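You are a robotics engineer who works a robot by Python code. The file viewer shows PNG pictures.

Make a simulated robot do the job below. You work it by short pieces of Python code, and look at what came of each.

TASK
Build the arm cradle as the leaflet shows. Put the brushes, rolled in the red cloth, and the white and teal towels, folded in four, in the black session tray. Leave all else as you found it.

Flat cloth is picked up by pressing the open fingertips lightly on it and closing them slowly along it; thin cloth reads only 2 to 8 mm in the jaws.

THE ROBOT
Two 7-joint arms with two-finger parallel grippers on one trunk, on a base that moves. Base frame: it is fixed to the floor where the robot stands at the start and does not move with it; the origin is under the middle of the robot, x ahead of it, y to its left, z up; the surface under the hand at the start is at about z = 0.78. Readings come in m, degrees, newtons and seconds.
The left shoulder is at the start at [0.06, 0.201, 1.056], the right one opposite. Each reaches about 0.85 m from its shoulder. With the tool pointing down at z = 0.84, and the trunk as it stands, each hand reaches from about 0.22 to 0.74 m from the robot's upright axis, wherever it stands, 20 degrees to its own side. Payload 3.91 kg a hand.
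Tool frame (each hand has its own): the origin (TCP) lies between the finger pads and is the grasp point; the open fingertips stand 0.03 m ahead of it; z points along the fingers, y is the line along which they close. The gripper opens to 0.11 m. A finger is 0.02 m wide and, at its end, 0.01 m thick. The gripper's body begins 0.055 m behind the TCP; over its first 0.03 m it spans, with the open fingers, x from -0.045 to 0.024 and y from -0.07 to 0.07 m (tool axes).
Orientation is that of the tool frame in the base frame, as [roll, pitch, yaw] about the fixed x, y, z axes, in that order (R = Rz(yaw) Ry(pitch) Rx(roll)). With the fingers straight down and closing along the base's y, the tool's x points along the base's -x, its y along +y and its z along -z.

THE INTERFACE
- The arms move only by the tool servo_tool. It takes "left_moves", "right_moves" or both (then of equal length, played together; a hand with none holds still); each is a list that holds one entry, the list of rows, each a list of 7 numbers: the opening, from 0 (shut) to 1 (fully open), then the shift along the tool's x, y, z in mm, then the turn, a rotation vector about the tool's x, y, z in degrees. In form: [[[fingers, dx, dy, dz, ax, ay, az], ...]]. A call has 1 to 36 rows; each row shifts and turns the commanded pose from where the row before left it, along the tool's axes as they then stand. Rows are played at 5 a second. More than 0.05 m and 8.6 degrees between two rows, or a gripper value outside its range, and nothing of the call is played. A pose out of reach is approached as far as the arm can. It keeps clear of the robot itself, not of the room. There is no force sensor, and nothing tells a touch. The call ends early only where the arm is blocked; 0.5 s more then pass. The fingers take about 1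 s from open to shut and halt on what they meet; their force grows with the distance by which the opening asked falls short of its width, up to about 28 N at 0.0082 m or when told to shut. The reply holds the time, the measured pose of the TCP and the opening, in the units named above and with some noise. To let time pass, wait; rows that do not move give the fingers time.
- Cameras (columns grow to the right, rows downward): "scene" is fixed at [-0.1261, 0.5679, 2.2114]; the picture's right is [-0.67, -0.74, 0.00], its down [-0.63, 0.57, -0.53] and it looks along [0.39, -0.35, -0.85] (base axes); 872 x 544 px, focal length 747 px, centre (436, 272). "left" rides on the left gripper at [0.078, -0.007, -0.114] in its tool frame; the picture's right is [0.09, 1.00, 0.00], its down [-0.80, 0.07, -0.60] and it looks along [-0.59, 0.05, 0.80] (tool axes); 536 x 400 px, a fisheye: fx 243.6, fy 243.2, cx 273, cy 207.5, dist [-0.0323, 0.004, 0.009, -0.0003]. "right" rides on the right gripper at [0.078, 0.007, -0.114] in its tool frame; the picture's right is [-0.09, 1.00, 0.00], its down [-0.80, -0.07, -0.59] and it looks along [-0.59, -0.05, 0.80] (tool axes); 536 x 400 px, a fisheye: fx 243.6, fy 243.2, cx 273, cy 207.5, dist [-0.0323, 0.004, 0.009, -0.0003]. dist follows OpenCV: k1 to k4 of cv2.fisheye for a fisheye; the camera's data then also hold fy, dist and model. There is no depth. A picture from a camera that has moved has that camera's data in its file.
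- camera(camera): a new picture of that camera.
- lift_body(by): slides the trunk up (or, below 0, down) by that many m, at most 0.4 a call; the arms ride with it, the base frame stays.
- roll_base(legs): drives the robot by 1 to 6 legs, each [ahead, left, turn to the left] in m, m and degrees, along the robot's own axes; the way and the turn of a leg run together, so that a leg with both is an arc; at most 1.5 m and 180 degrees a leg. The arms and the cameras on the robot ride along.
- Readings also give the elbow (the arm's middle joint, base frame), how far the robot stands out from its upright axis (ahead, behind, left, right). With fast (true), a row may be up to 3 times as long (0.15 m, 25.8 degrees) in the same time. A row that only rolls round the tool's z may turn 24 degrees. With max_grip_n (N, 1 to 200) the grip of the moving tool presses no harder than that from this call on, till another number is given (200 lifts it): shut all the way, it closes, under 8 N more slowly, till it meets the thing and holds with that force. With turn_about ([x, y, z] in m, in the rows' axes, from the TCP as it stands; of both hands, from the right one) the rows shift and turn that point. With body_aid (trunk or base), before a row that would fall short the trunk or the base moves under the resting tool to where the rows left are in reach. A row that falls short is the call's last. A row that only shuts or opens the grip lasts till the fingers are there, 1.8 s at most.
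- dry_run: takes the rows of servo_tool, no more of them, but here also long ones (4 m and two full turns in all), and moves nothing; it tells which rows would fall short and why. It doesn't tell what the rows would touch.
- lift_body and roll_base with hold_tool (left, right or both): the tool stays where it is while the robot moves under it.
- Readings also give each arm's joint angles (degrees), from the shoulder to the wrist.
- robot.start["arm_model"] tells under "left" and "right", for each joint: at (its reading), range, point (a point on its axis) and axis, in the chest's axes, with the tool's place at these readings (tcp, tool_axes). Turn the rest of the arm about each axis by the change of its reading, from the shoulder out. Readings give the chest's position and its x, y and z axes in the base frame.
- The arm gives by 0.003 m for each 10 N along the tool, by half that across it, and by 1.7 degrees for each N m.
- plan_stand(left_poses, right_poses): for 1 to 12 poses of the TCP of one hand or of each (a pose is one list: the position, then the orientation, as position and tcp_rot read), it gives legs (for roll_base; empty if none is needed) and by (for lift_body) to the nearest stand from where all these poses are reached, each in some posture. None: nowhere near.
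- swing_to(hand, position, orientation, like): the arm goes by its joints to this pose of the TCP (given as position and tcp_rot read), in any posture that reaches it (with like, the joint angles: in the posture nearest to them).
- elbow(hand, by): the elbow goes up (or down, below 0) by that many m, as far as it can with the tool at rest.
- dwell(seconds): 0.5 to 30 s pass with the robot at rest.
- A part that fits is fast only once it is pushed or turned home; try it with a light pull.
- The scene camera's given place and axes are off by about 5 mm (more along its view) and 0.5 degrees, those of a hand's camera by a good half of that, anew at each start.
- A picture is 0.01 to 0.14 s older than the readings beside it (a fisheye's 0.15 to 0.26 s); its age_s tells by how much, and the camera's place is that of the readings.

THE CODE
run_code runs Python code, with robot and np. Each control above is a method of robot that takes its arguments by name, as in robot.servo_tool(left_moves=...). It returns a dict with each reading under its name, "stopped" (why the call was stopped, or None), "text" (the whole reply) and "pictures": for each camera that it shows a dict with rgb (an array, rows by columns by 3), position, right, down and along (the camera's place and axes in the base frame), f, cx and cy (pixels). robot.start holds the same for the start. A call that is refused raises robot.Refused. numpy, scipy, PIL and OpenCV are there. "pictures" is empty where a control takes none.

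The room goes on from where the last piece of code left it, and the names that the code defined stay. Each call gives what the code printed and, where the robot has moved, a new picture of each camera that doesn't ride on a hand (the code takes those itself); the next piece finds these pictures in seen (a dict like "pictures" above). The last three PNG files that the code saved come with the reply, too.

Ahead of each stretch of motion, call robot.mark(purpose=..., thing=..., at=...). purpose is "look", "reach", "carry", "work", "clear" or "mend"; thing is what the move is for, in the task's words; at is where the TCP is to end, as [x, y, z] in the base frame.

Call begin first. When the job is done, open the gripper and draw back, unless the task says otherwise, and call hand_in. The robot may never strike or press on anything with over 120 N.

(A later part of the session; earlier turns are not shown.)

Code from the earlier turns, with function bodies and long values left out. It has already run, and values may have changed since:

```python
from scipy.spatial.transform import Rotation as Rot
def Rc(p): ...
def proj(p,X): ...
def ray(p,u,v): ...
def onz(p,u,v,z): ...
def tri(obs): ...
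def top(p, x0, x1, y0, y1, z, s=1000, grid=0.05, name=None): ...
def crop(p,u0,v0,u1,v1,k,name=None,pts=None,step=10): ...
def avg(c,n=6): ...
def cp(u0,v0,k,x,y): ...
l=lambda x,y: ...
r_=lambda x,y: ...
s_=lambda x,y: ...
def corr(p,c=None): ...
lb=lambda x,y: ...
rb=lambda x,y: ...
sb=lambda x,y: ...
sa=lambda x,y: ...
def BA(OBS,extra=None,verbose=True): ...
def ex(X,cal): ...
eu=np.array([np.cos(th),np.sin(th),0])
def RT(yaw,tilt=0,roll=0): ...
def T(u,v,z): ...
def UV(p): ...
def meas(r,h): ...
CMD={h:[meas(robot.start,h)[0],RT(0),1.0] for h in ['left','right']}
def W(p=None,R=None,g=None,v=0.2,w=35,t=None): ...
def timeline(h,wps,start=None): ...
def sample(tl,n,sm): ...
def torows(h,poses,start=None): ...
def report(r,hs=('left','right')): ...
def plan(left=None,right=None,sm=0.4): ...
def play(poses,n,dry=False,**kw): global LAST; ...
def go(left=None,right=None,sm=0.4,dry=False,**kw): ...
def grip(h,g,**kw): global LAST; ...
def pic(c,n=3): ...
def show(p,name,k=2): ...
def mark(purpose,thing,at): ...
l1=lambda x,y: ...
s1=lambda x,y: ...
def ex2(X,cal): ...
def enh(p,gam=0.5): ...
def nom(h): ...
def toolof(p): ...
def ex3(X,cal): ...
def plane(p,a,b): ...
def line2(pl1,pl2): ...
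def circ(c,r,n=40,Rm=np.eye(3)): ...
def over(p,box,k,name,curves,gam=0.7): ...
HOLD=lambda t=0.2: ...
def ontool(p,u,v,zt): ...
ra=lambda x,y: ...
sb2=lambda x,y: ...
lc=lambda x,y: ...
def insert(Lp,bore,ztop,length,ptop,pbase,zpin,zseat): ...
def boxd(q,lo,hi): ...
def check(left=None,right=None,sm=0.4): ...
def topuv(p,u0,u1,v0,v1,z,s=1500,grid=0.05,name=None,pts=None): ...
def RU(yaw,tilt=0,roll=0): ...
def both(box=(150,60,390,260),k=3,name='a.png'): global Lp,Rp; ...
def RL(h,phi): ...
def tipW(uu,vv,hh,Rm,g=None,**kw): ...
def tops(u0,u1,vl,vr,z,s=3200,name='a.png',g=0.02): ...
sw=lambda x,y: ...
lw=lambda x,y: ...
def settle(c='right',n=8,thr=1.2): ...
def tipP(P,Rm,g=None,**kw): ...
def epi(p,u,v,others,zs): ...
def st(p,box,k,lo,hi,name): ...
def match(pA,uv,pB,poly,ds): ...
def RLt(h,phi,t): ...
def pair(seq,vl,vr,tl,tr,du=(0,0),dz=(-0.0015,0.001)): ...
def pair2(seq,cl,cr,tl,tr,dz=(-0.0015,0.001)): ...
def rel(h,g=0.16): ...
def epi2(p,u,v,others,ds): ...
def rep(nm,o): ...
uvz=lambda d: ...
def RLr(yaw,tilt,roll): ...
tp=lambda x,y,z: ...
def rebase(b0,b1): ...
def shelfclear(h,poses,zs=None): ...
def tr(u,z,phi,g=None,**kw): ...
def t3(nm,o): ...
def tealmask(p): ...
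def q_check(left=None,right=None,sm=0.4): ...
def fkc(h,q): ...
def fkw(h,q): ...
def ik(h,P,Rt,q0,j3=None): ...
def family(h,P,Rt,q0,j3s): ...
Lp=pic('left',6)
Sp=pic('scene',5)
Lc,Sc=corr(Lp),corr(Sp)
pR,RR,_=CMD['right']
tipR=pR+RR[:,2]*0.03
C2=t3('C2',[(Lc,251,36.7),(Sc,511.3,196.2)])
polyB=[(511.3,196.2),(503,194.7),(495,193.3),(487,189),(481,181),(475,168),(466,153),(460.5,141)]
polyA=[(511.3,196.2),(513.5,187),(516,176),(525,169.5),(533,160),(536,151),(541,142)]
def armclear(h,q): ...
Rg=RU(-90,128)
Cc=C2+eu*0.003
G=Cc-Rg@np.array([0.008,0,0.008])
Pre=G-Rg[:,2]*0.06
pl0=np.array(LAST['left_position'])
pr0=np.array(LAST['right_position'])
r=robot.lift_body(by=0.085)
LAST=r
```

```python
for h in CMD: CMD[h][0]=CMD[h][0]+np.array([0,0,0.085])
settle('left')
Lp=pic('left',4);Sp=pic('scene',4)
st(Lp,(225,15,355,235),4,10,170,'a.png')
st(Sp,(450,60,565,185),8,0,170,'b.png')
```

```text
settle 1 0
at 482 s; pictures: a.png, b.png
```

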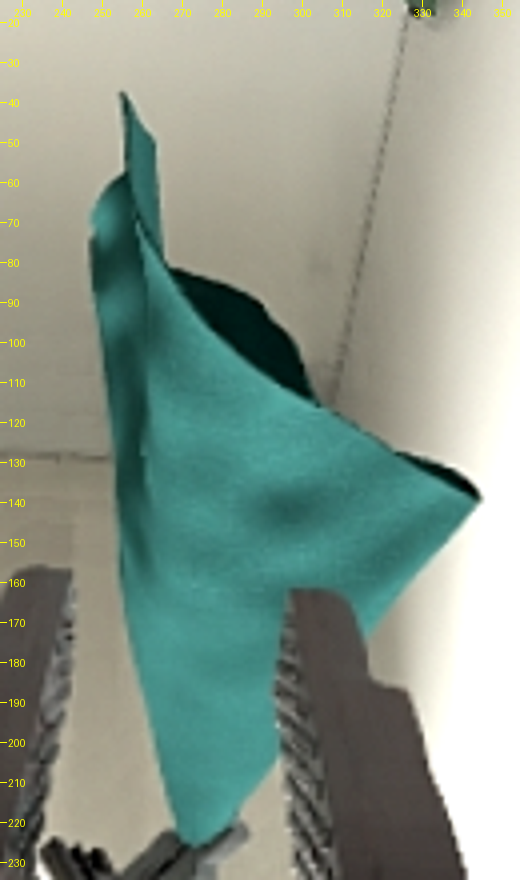

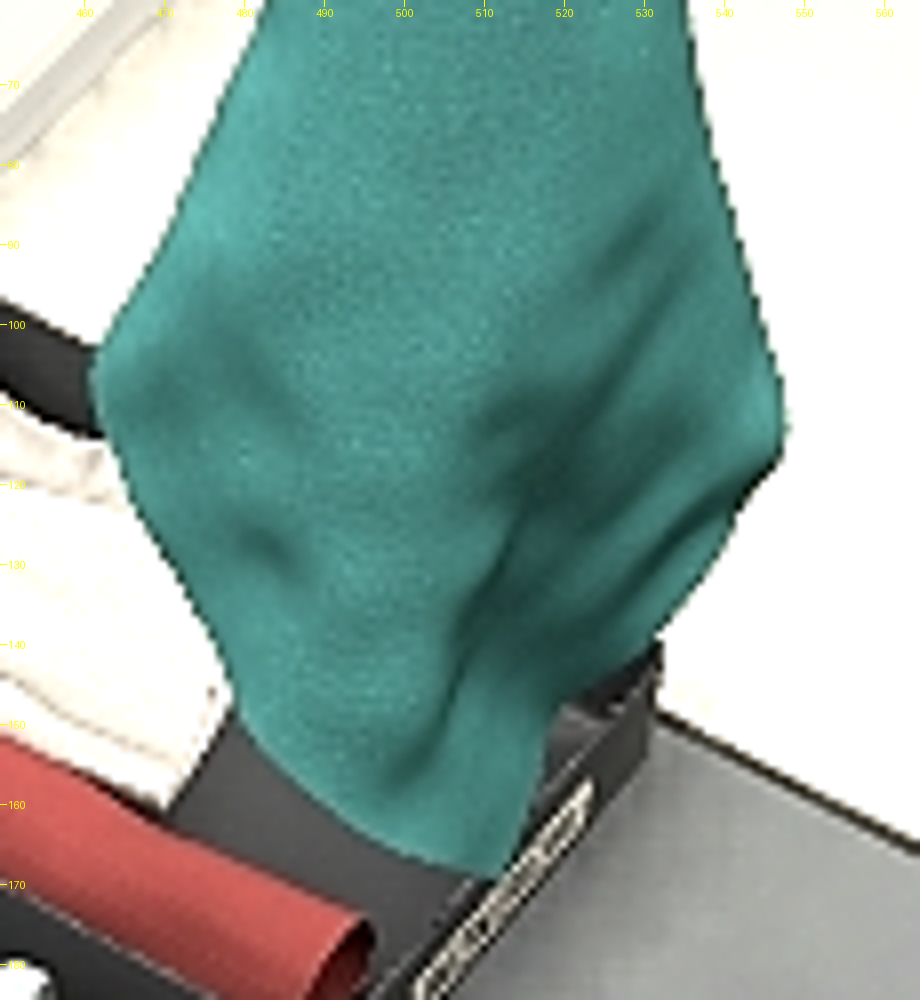

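```python
Lc,Sc=corr(Lp),corr(Sp)
C2=t3('C2',[(Lc,254.7,37.3),(Sc,512,169.3)])
Rg=RU(-93,128); Cc=C2+eu*0.003
G=Cc-Rg@np.array([0.008,0,0.008]); Pre=G+T(0.002,0.052,-0.022)
print(UV(G),UV(Pre))
q=np.array(LAST['left_joint angles'])
for j3 in (80,70,60):
    q,c=ik('left',Pre,Rg,q,j3); print(j3,np.round(q).astype(int),np.round(UV(fkw('left',q)[2][3]),2),armclear('left',q))
wl=[W(Pre,Rg,0.3,t=2.2)]
s=q_check(left=wl); print(s)
if 'every row' in s:
    mark('reach','teal towel',G)
    go(left=wl); print(armclear('left',LAST['left_joint angles']))
    Lq=pic('left',3);Sq=pic('scene',3)
    crop(enh(Lq,.8),190,40,360,250,5,'a.png',pts=None,step=10)
    print(proj(corr(Lq),C2))
```

```text
C2 [ 0.4038 -0.2521  1.1134] [[-0.7, -0.3], [-0.3, -0.2]]
[ 0.4074 -0.2408  1.1148] [ 0.4094 -0.1888  1.0928]
80 [  56  122   80  103   -6   46 -109] [0.22 0.2  0.89] (np.float64(0.031), np.float64(0.074))
70 [  53  109   70  103   17   48 -129] [0.25 0.24 0.95] (np.float64(0.04), np.float64(0.114))
60 [  47   97   60  103   37   54 -144] [0.29 0.25 1.02] (np.float64(0.049), np.float64(0.13))
left shelf clearance min 0.108 at row 0; wrist reach max 0.405 | every row is in reach
left p [ 0.4395 -0.095   1.094 ] uv [ 0.4069 -0.1914] err mm [-1.8 -3.1  1.2] rot err [ 0.09  0.08 -0.02] w 0.033 elbow [0.1938, 0.289, 0.9577] q [51.9, 107.5, 68.7, 103.6, 20.4, 47.5, -131.3]
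t 485.0 stopped None chest [0.036, -0.1636, 1.141]
(np.float64(0.044), np.float64(0.121))
[270.6197 124.6713]
at 485 s; pictures: scene, a.png
```

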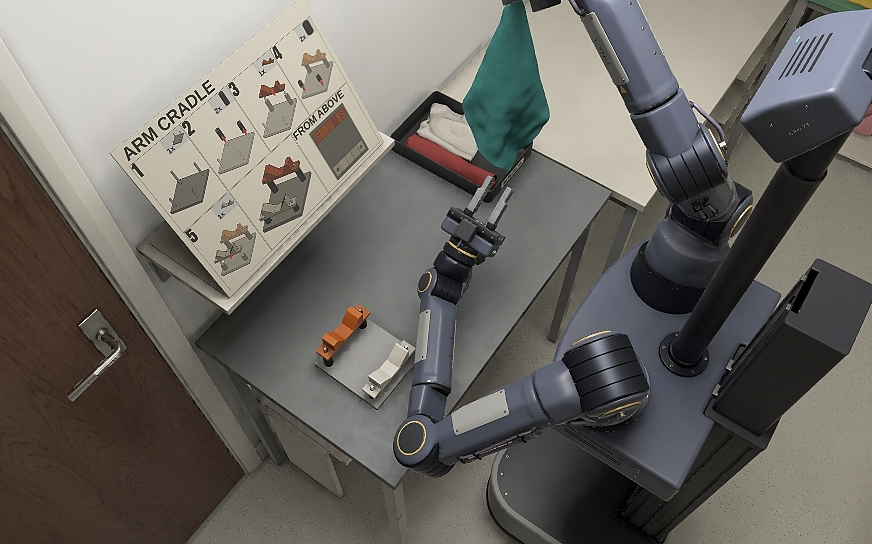

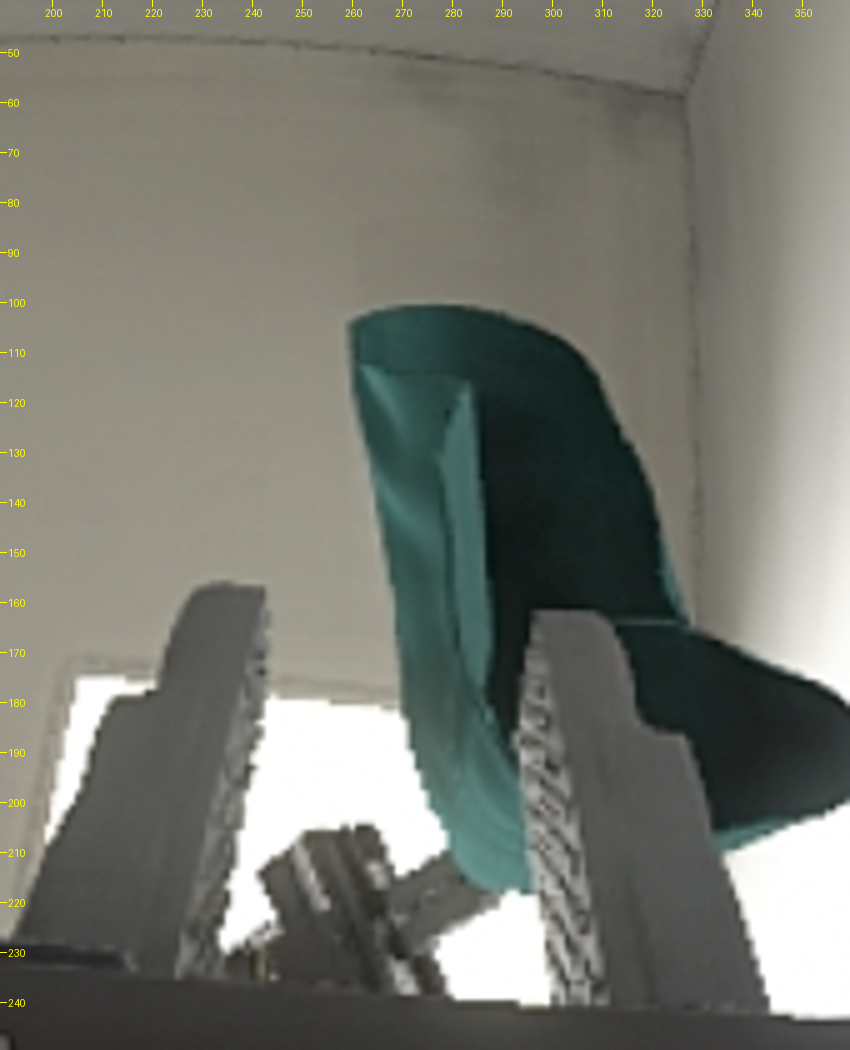

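```python
settle('left')
Lq=pic('left',4);Sq=pic('scene',4)
st(Lq,(235,90,335,200),9,0,170,'a.png')
st(Sq,(465,130,540,215),11,0,190,'b.png')
```

```text
settle 0 0
at 485 s; pictures: a.png, b.png
```

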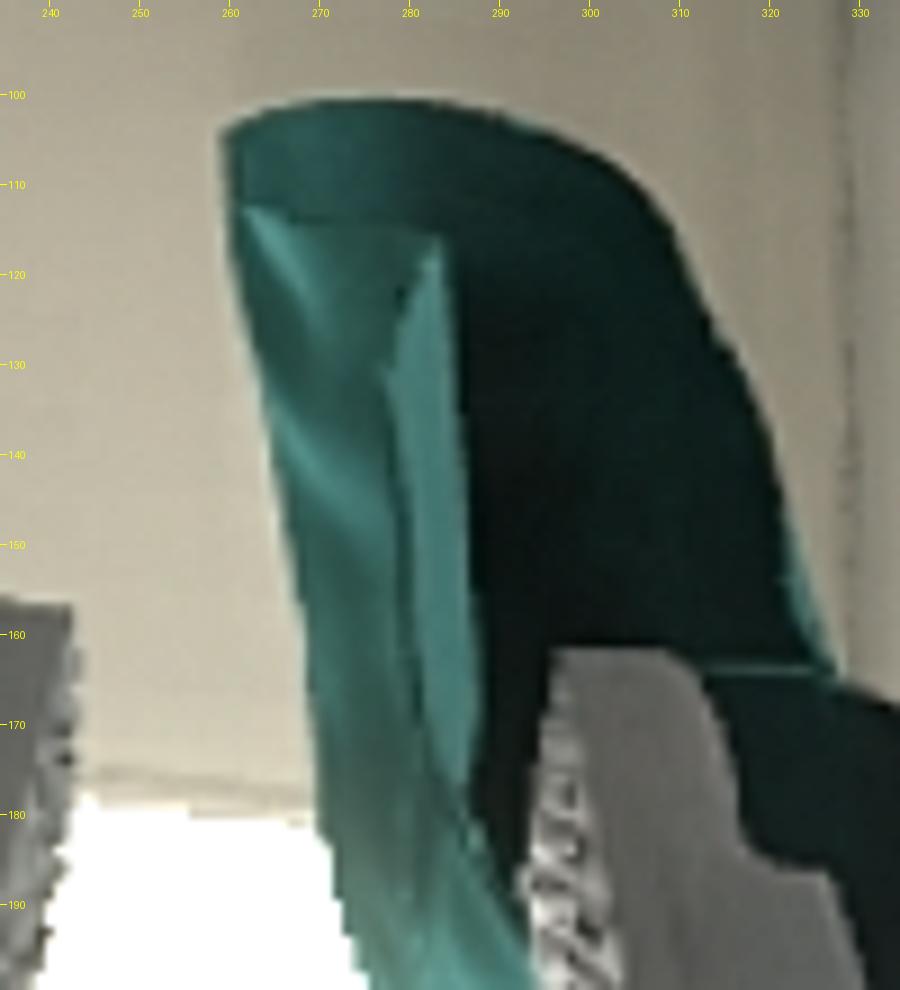

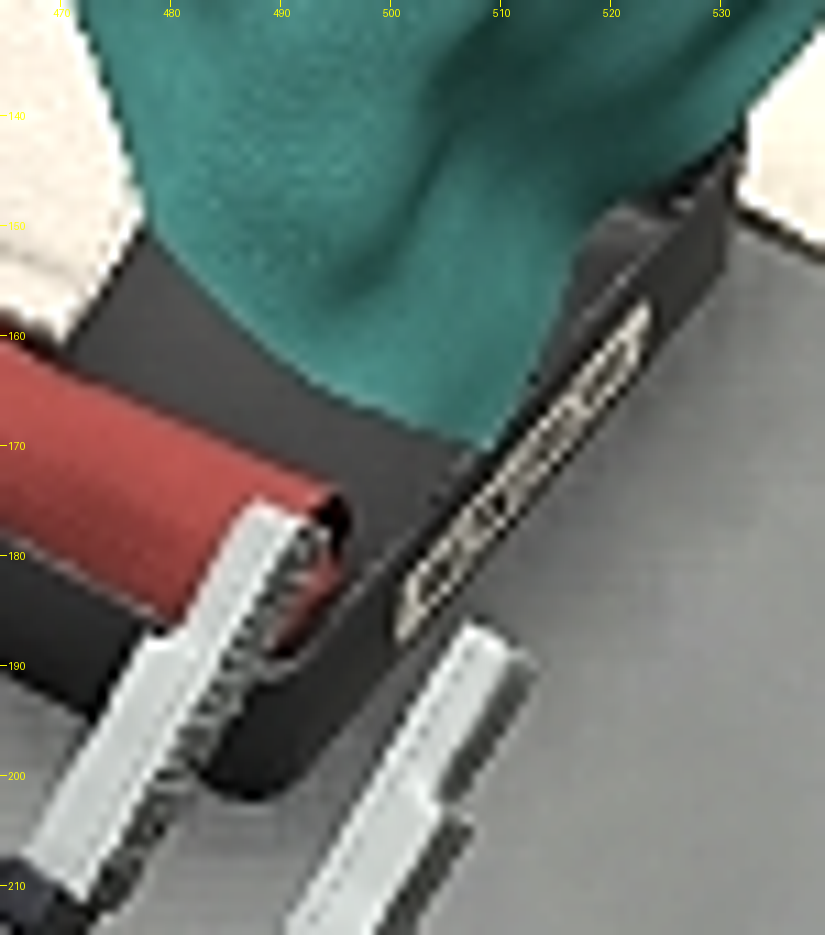

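```python
Lc,Sc=corr(Lq),corr(Sq)
C2=t3('C2',[(Lc,278,131),(Sc,509,170.6)])
Pm=np.array(LAST['left_position']); Rm=Rot.from_euler('xyz',LAST['left_tcp_rot'],degrees=True).as_matrix()
print('tool',np.round(Rm.T@(C2-Pm)*1000,1))
polyB=[(509,170.6),(501,167.5),(493,164),(485,157.5),(478,150)]
polyA=[(509,170.6),(513,163),(516,154),(519,149)]
for uv in [(279.5,145),(280.3,160),(282,175),(287,184)]:
    d,q,x=match(Lc,uv,Sc,polyB,np.arange(0.1,0.3,0.0005)); print('B',uv,round(d,1),np.round(Rm.T@(q-C2)*1000,1))
for uv in [(280.5,123),(283,116)]:
    d,q,x=match(Lc,uv,Sc,polyA,np.arange(0.1,0.3,0.0005)); print('A',uv,round(d,1),np.round(Rm.T@(q-C2)*1000,1))
# check finger tips in the scene picture
for s in (1,-1): print(np.round(proj(Sc,Pm+Rm@np.array([-0.009,s*0.0165,0.03])),1),np.round(proj(Lc,Pm+Rm@np.array([0.009,s*0.0165,0.03])),1))
```

```text
C2 [ 0.4081 -0.2468  1.1119] [[-2.0, -0.9], [-0.8, -0.3]]
tool [19.8  4.1 54.5]
B (279.5, 145) 0.0 [-11.1   3.6  -0.6]
B (280.3, 160) 0.1 [-23.1   5.3  -1. ]
B (282, 175) 0.1 [-35.6   7.9  -1.4]
B (287, 184) 0.1 [-43.   12.6  -2.1]
A (280.5, 123) 1.2 [ 5.7  2.7 -0.1]
A (283, 116) 0.9 [11.1  3.9 -0.2]
[491.8 176.6] [294.1 159.5]
[506.2 185.2] [242.7 155.7]
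at 485 s; pictures: none, as the robot has not moved
```

```python
p0,R0,_=CMD['left']
G=p0+R0@np.array([0.0115,0.0065,0.0465])
mark('reach','teal towel',G)
go(left=[W(G,R0,0.3,t=1.4)])
settle('left')
Lq=pic('left',3);Sq=pic('scene',3)
st(Lq,(225,110,335,240),8,0,190,'a.png')
st(Sq,(465,130,540,215),11,0,220,'b.png')
Pm=np.array(LAST['left_position']); Rm=Rot.from_euler('xyz',LAST['left_tcp_rot'],degrees=True).as_matrix()
print(np.round(Rm.T@(C2-Pm)*1000,1),proj(corr(Lq),C2))
```

```text
left p [ 0.4556 -0.1359  1.1131] uv [ 0.4134 -0.2349] err mm [ 0.3 -2.1  0.8] rot err [0.08 0.14 0.06] w 0.033 elbow [0.2345, 0.2664, 0.9677] q [43.7, 107.6, 70.2, 102.4, 26.5, 42.5, -136.6]
t 487.3 stopped None chest [0.0371, -0.1627, 1.1395]
settle 1 0
[ 8.4 -4.6  8.8] [262.1889 174.7543]
at 487 s; pictures: scene, a.png, b.png
```

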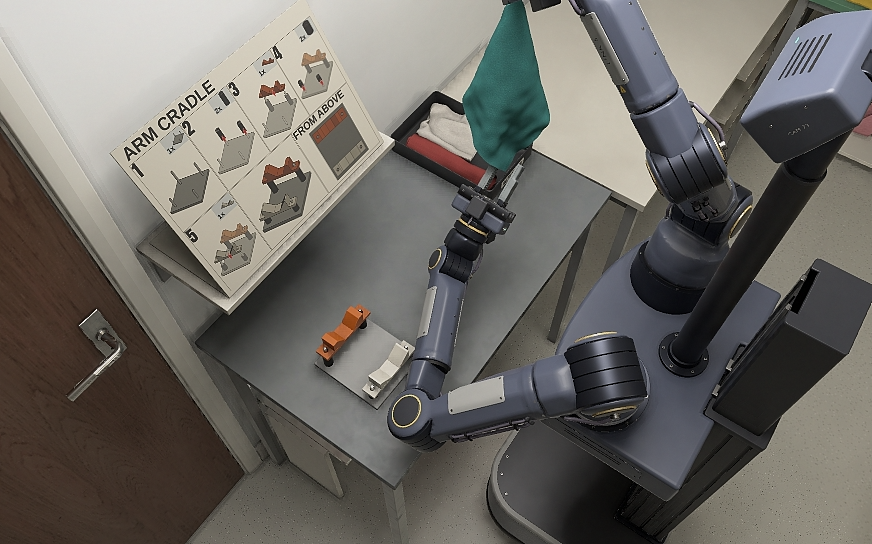

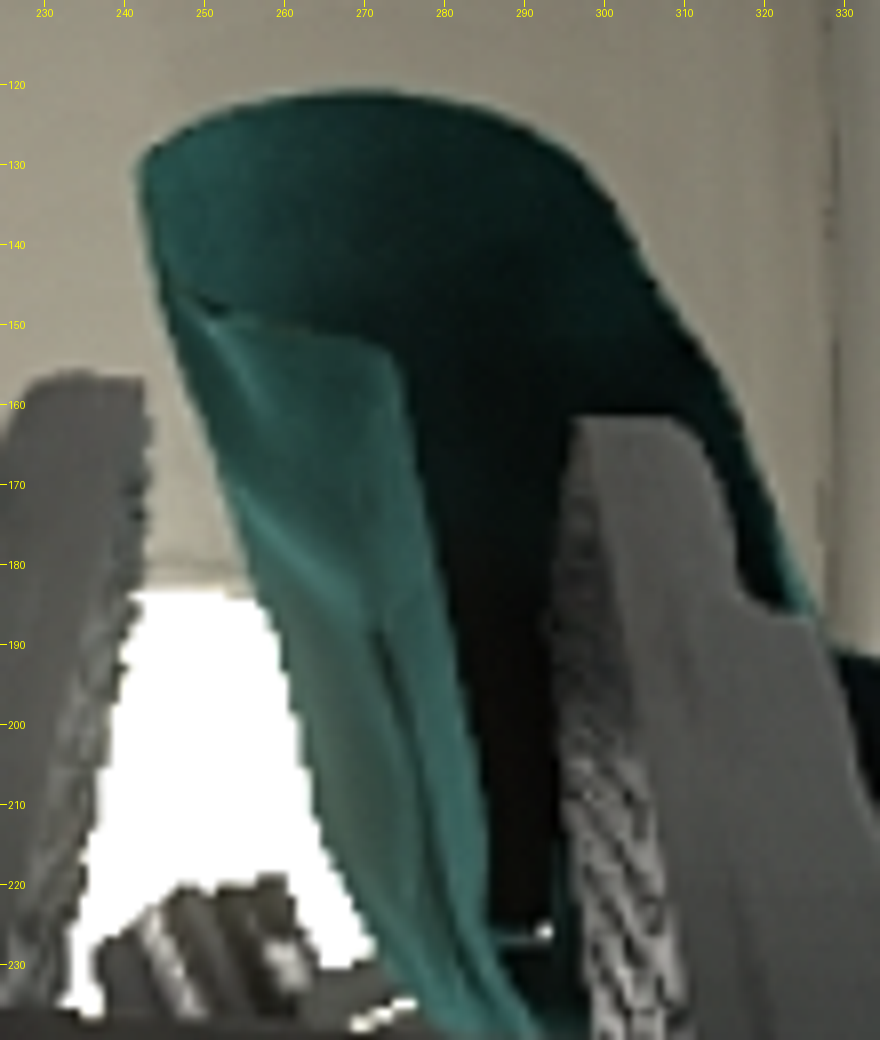

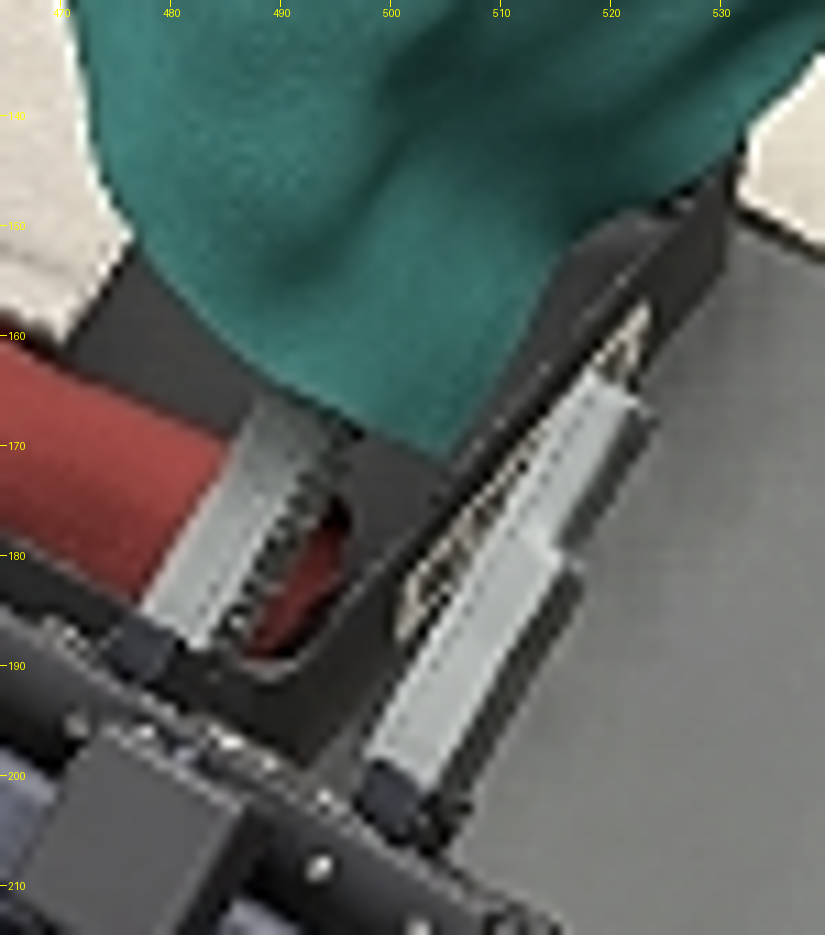

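```python
Lc,Sc=corr(Lq),corr(Sq)
C2=t3('C2',[(Lc,271,187),(Sc,504.5,171.4)])
print(np.round(Rm.T@(C2-Pm)*1000,1))
for uv in [(275,202),(279,220),(285,232)]:
    d,q,x=match(Lc,uv,Sc,[(504.5,171.4),(496,167.5),(488,163.5),(480,156),(474,146)],np.arange(0.1,0.3,0.0005)); print('B',uv,round(d,1),np.round(Rm.T@(q-Pm)*1000,1))
for z in (20,30,40):
    pts=[Pm+Rm@(np.array([x,3,z])/1000) for x in (0,5,10,15)]; print(z,np.round(proj(Sc,np.array(pts)),1).tolist())
```

```text
C2 [ 0.4132 -0.2403  1.1118] [[-1.1, -0.6], [-0.4, -0.1]]
[4.4 0.1 3.5]
B (275, 202) 0.1 [-5.7  3.8  3.2]
B (279, 220) 0.0 [-18.7   7.5   3. ]
B (285, 232) 0.1 [-28.1  12.3   2.9]
20 [[506.6, 162.6], [507.3, 163.0], [508.1, 163.3], [508.8, 163.7]]
30 [[509.2, 157.9], [510.0, 158.3], [510.7, 158.7], [511.5, 159.1]]
40 [[511.9, 153.2], [512.7, 153.7], [513.4, 154.1], [514.1, 154.5]]
at 487 s; pictures: none, as the robot has not moved
```

```python
p0,R0,_=CMD['left']
G=p0+R0@np.array([-0.003,0.001,-0.003])
mark('work','teal towel',G)
go(left=[W(G,R0,0.0,t=1.2),HOLD(.5)],max_grip_n=15)
Lq=pic('left',3);Sq=pic('scene',3)
st(Lq,(225,110,335,240),8,0,190,'a.png')
st(Sq,(465,130,540,215),11,0,220,'b.png')
```

```text
left p [ 0.4548 -0.1316  1.1132] uv [ 0.4135 -0.2305] err mm [-0.8 -2.1  0.4] rot err [0.07 0.2  0.04] w 0.0019 elbow [0.2322, 0.2691, 0.9665] q [44.2, 107.3, 70.2, 102.4, 26.4, 42.9, -136.2]
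t 490.6 stopped None chest [0.0371, -0.1627, 1.1394]
at 491 s; pictures: scene, a.png, b.png
```

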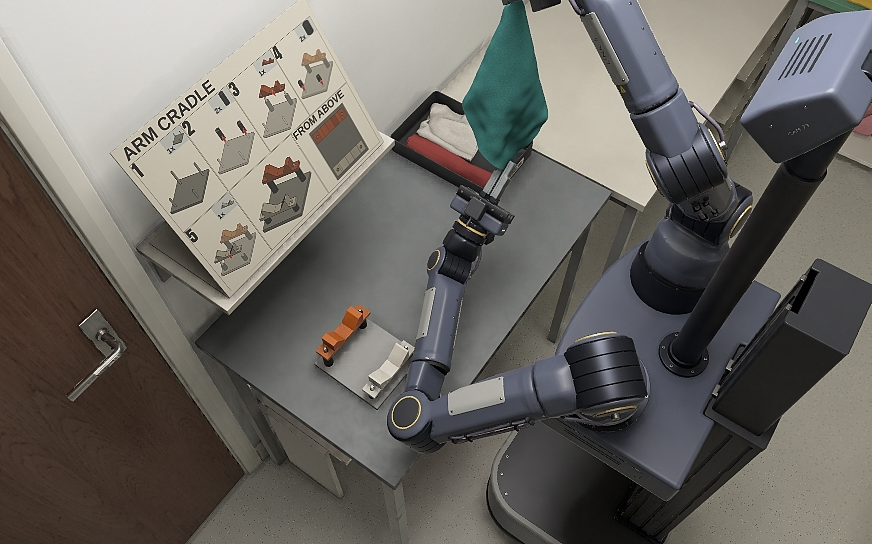

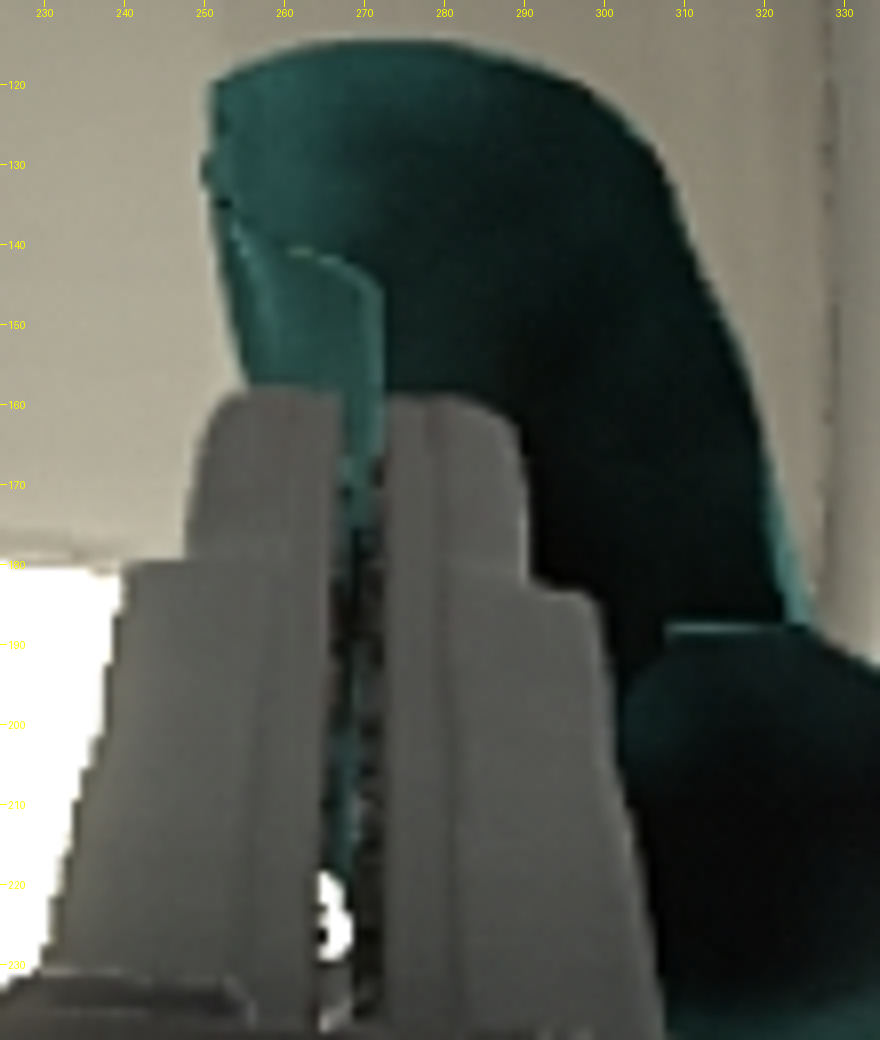

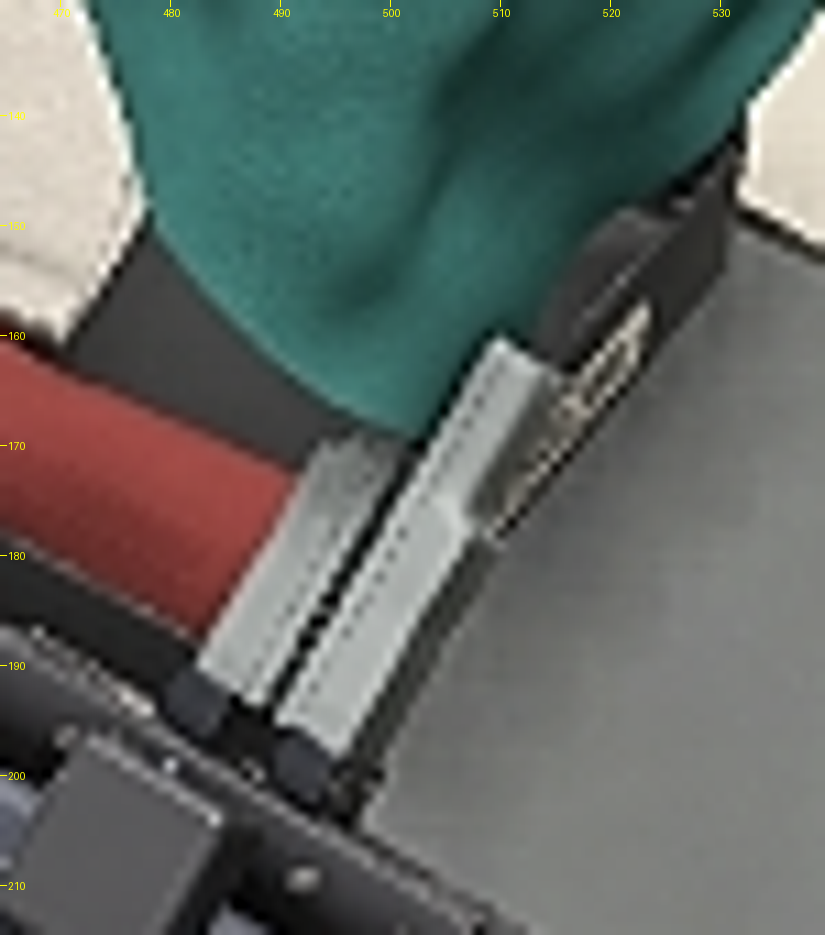

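```python
def tips(left,right,sm=0.4):
    poses,n=plan(left,right,sm); d=[];hd=[]
    for i in range(n):
        a=poses['left'][i];b=poses['right'][i]
        d.append(np.linalg.norm(a[0]+a[1]@[-0.005,0,0.02]-b[0]-b[1]@[-0.008,0,0.02]))
        A=[a[0]+a[1]@np.array(q) for q in ([0,0,.03],[0,0,-.03],[0,0,-.09],[0,0,-.2],[.078,0,-.114])]
        B=[b[0]+b[1]@np.array(q) for q in ([0,0,.03],[0,0,-.03],[0,0,-.09],[0,0,-.2],[.078,0,-.114])]
        hd.append(min(np.linalg.norm(x-y) for x in A for y in B))
    print('span',np.round(d,3).tolist(),'hands min',round(min(hd),3))
pl,Rl,_=CMD['left'];pr,Rr,_=CMD['right']
print(np.linalg.norm(pl+Rl@[-0.005,0,0.02]-pr-Rr@[-0.008,0,0.02]))
wl=[tipP(T(0.42,-0.16,1.22),RU(-90,88),t=1.6),tipP(T(0.43,-0.11,1.28),RU(-90,42),t=1.6),tipP(T(0.44,-0.14,1.30),RU(-85,-5),t=1.8)]
wr=[tipP(T(0.47,-0.385,1.42),RU(125,-40),t=1.6),tipP(T(0.46,-0.42,1.27),RU(100,-20),t=1.6),tipP(T(0.46,-0.33,1.05),RU(85,10),t=1.8)]
tips(wl,wr); print(q_check(wl,wr))
```

```text
0.3393558718946912
span [0.336, 0.326, 0.315, 0.307, 0.3, 0.297, 0.296, 0.297, 0.297, 0.292, 0.285, 0.281, 0.28, 0.281, 0.286, 0.294, 0.297, 0.292, 0.283, 0.277, 0.274, 0.274, 0.277, 0.284, 0.294, 0.302, 0.306] hands min 0.231
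left shelf clearance min 0.096 at row 25; wrist reach max 0.584 | right shelf clearance min 0.163 at row 26; wrist reach max 0.579 | every row is in reach
at 491 s; pictures: scene
```

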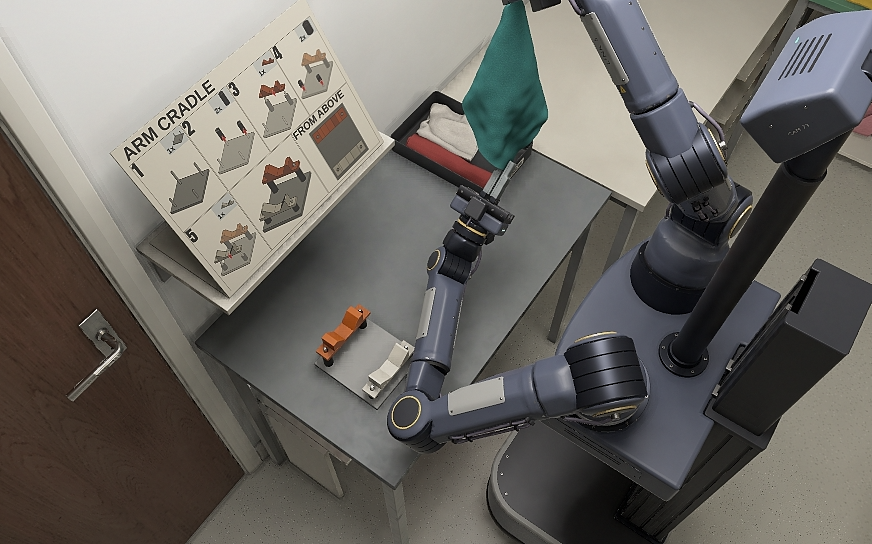

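```python
wl=[tipP(T(0.42,-0.15,1.21),RU(-90,88),t=1.7),tipP(T(0.43,-0.10,1.27),RU(-90,42),t=1.7)]
wr=[tipP(T(0.47,-0.385,1.42),RU(125,-40),t=1.7),tipP(T(0.455,-0.44,1.27),RU(100,-20),t=1.7)]
tips(wl,wr); s=q_check(wl,wr); print(s)
if 'every row' in s:
    mark('carry','teal towel',wl[-1]['p'])
    go(wl,wr); settle('left')
    Sp=pic('scene',3);Lp=pic('left',2);Rp=pic('right',2)
    crop(enh(Lp,.8),120,0,420,260,3,'a.png',step=20); crop(enh(Rp,.8),120,0,420,260,3,'b.png',step=20)
```

```text
span [0.336, 0.328, 0.319, 0.312, 0.308, 0.305, 0.305, 0.308, 0.311, 0.311, 0.306, 0.302, 0.301, 0.302, 0.306, 0.313, 0.322, 0.33, 0.333] hands min 0.304
left shelf clearance min 0.108 at row 18; wrist reach max 0.482 | right shelf clearance min 0.168 at row 10; wrist reach max 0.579 | every row is in reach
left p [0.4364 0.0158 1.293 ] uv [ 0.4288 -0.0828] err mm [-0.6 -3.1  0.7] rot err [-0.18 -0.12  0.07] w 0.0019 elbow [0.1023, 0.232, 1.419] q [33.0, 19.8, 61.6, 85.1, 2.5, 75.2, -65.0]
right p [ 0.5344 -0.3178  1.2973] uv [ 0.4492 -0.4299] err mm [-3.9 -0.9 -0.9] rot err [-0.28 -0.12 -0.1 ] w 0.0022 elbow [0.2416, -0.1299, 1.3765] q [-60.1, 62.0, -119.1, 75.5, -146.2, -95.3, 38.8]
t 495.0 stopped None chest [0.0362, -0.164, 1.1404]
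settle 3 0
at 496 s; pictures: scene, a.png, b.png
```

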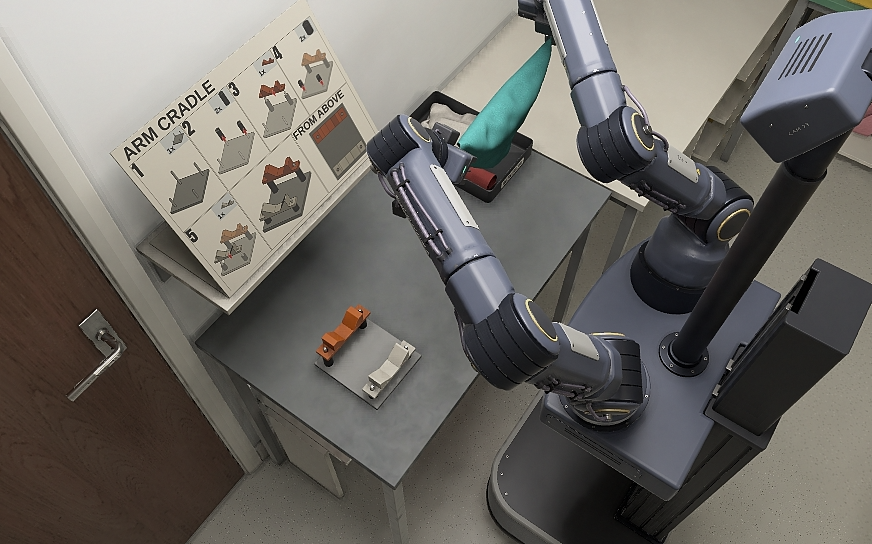

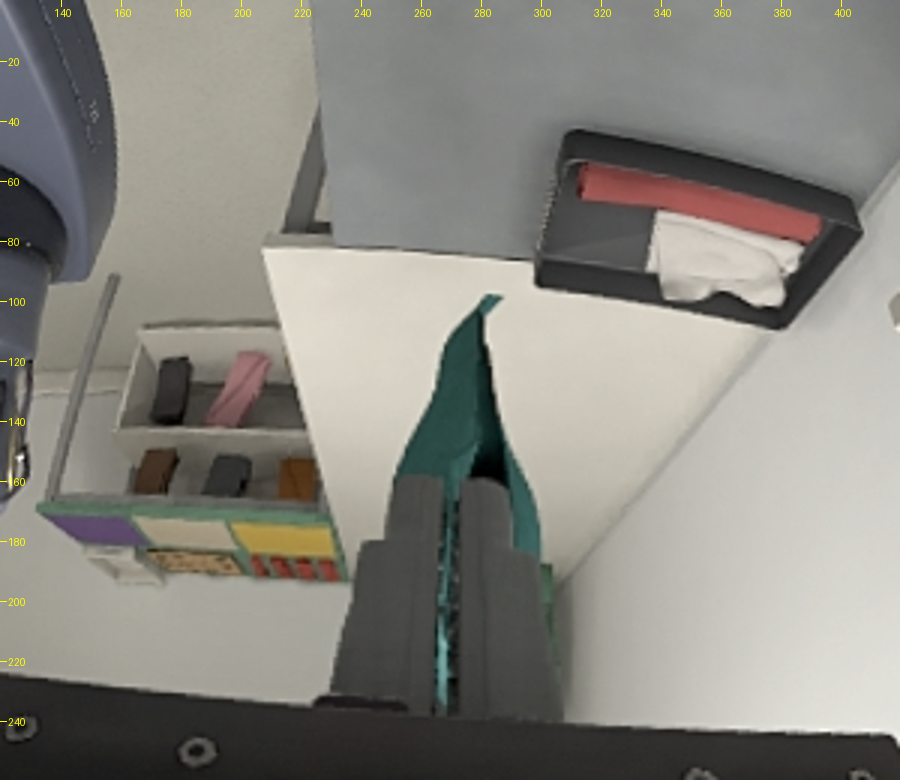

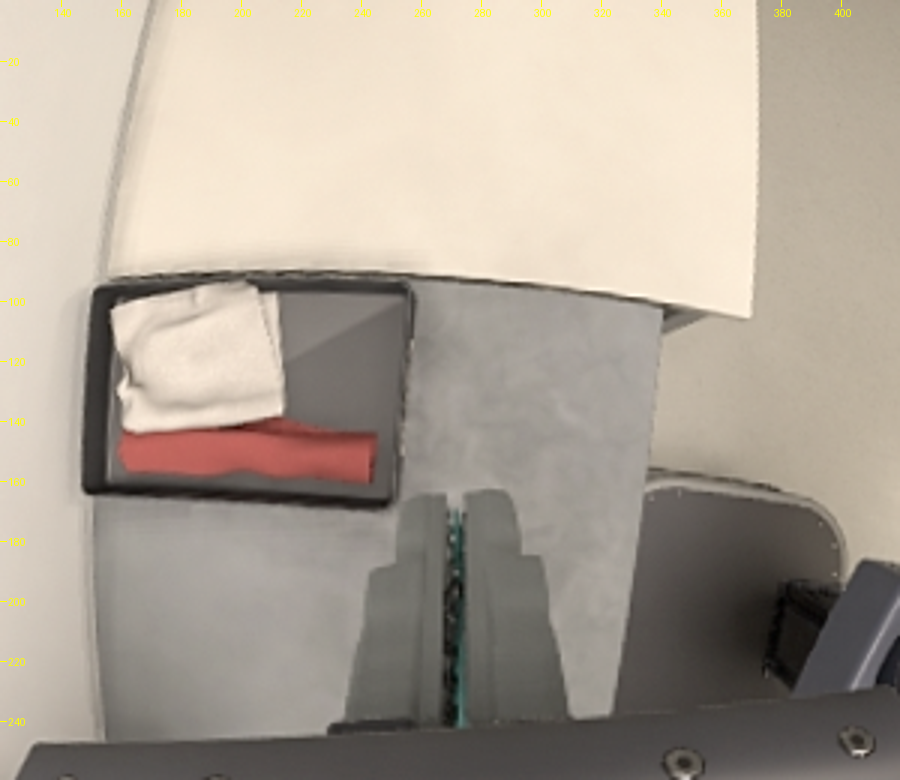

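```python
wl=[tipP(T(0.435,-0.13,1.29),RU(-92,20),t=1.1),tipP(T(0.44,-0.17,1.30),RU(-95,0),t=1.1),HOLD(1.6)]
wr=[tipP(T(0.455,-0.41,1.13),RU(92,-2),t=1.1),tipP(T(0.455,-0.30,1.025),RU(88,14),t=1.1),W(None,None,0.28,t=0.7),tipP(T(0.45,-0.39,1.03),RU(88,18),t=0.9)]
tips(wl,wr); s=q_check(wl,wr); print(s)
if 'every row' in s:
    mark('carry','teal towel',wl[1]['p'])
    go(wl,wr); settle('left')
    Sp=pic('scene',3);Lp=pic('left',2);Rp=pic('right',2)
    crop(enh(Lp,.8),150,0,400,250,4,'a.png',step=20); crop(enh(Rp,.8),0,0,536,400,2,'b.png',step=20)
```

```text
span [0.33, 0.323, 0.316, 0.312, 0.311, 0.312, 0.308, 0.299, 0.293, 0.291, 0.293, 0.297, 0.299, 0.299, 0.299, 0.303, 0.311, 0.32, 0.33, 0.338, 0.341] hands min 0.193
left shelf clearance min 0.102 at row 8; wrist reach max 0.586 | right shelf clearance min 0.147 at row 12; wrist reach max 0.516 | every row is in reach
left p [ 0.4667 -0.07    1.3315] uv [ 0.439  -0.1732] err mm [-0.3 -3.3  1.5] rot err [-0.09 -0.11  0.1 ] w 0.0019 elbow [0.2372, 0.1106, 1.4163] q [-21.2, 39.3, 44.6, 51.4, -39.1, 113.4, -43.6]
right p [ 0.526  -0.2888  1.0585] uv [ 0.4476 -0.3997] err mm [-2.  -0.9 -0. ] rot err [-0.41  0.02 -0.37] w 0.0304 elbow [0.3152, -0.1525, 1.3534] q [-44.7, 63.5, -93.3, 101.5, -117.3, -85.3, 35.2]
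t 501.1 stopped None chest [0.0378, -0.1635, 1.1405]
settle 7 0
at 504 s; pictures: scene, a.png, b.png
```

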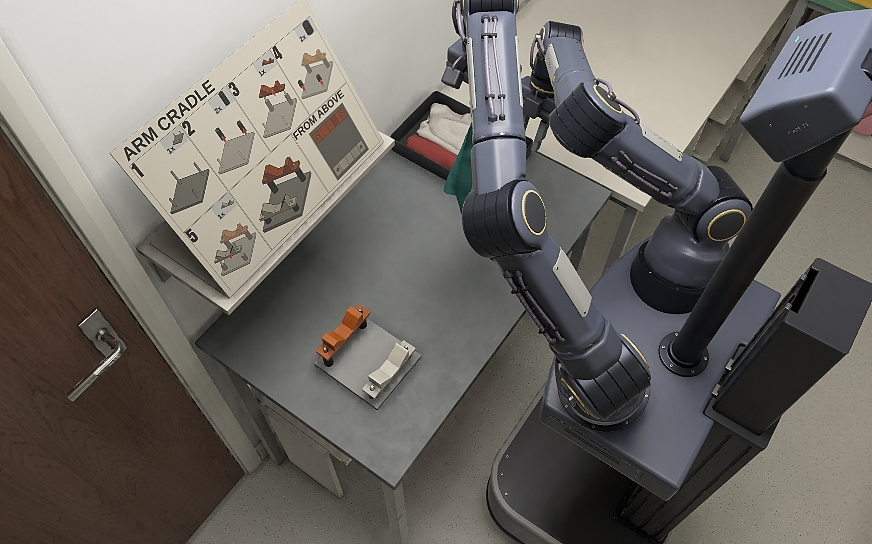

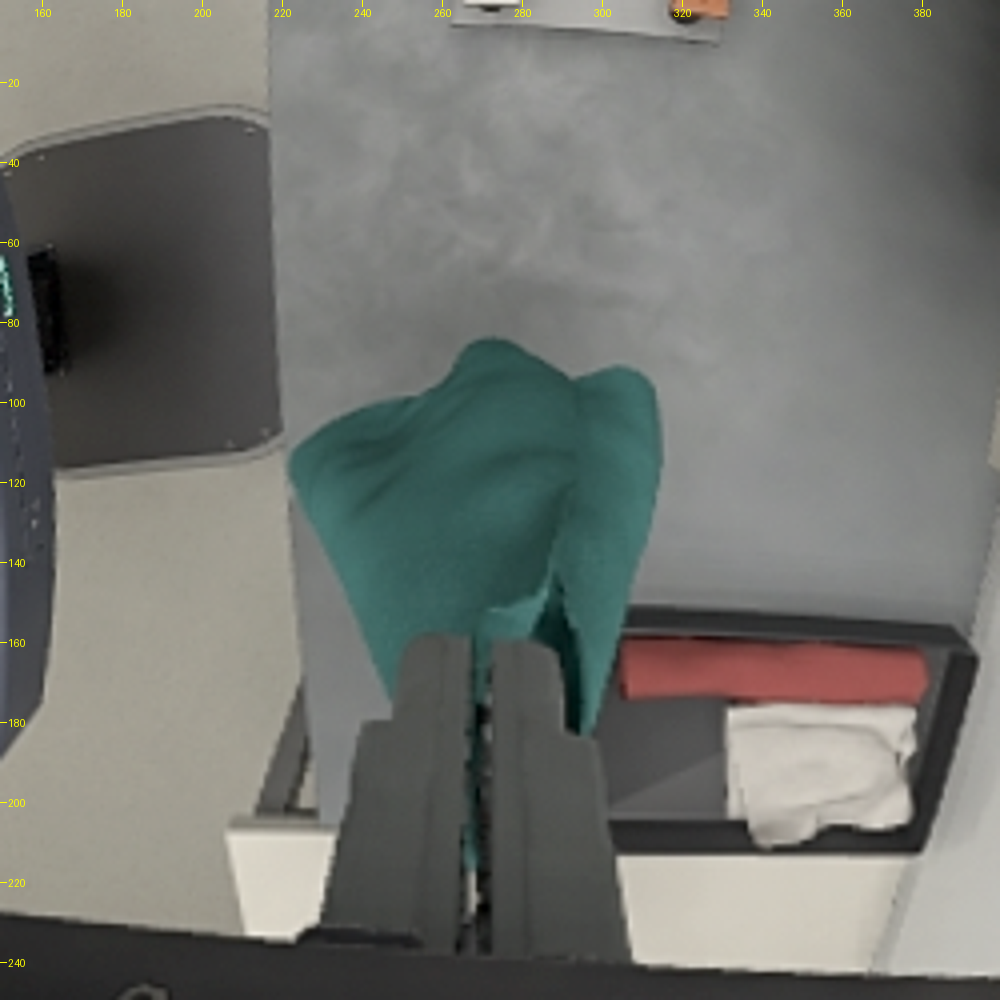

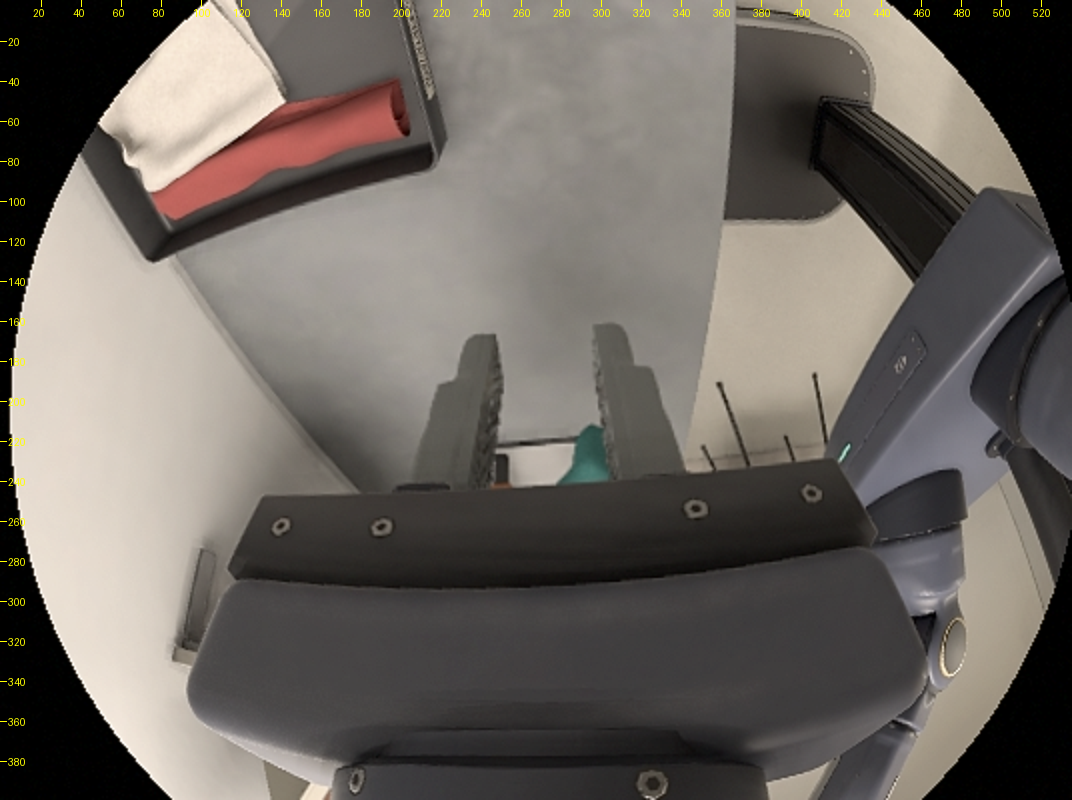

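```python
Lp=pic('left',8)
st(Lp,(215,75,325,190),9,30,140,'a.png')
st(Sp,(430,110,490,225),8,0,190,'b.png')
print(robot.start['arm_model']['right']['at'])
```

```text
[-17.07, 33.21, 1.14, 84.81, -21.06, 69.67, 26.8]
at 504 s; pictures: a.png, b.png
```

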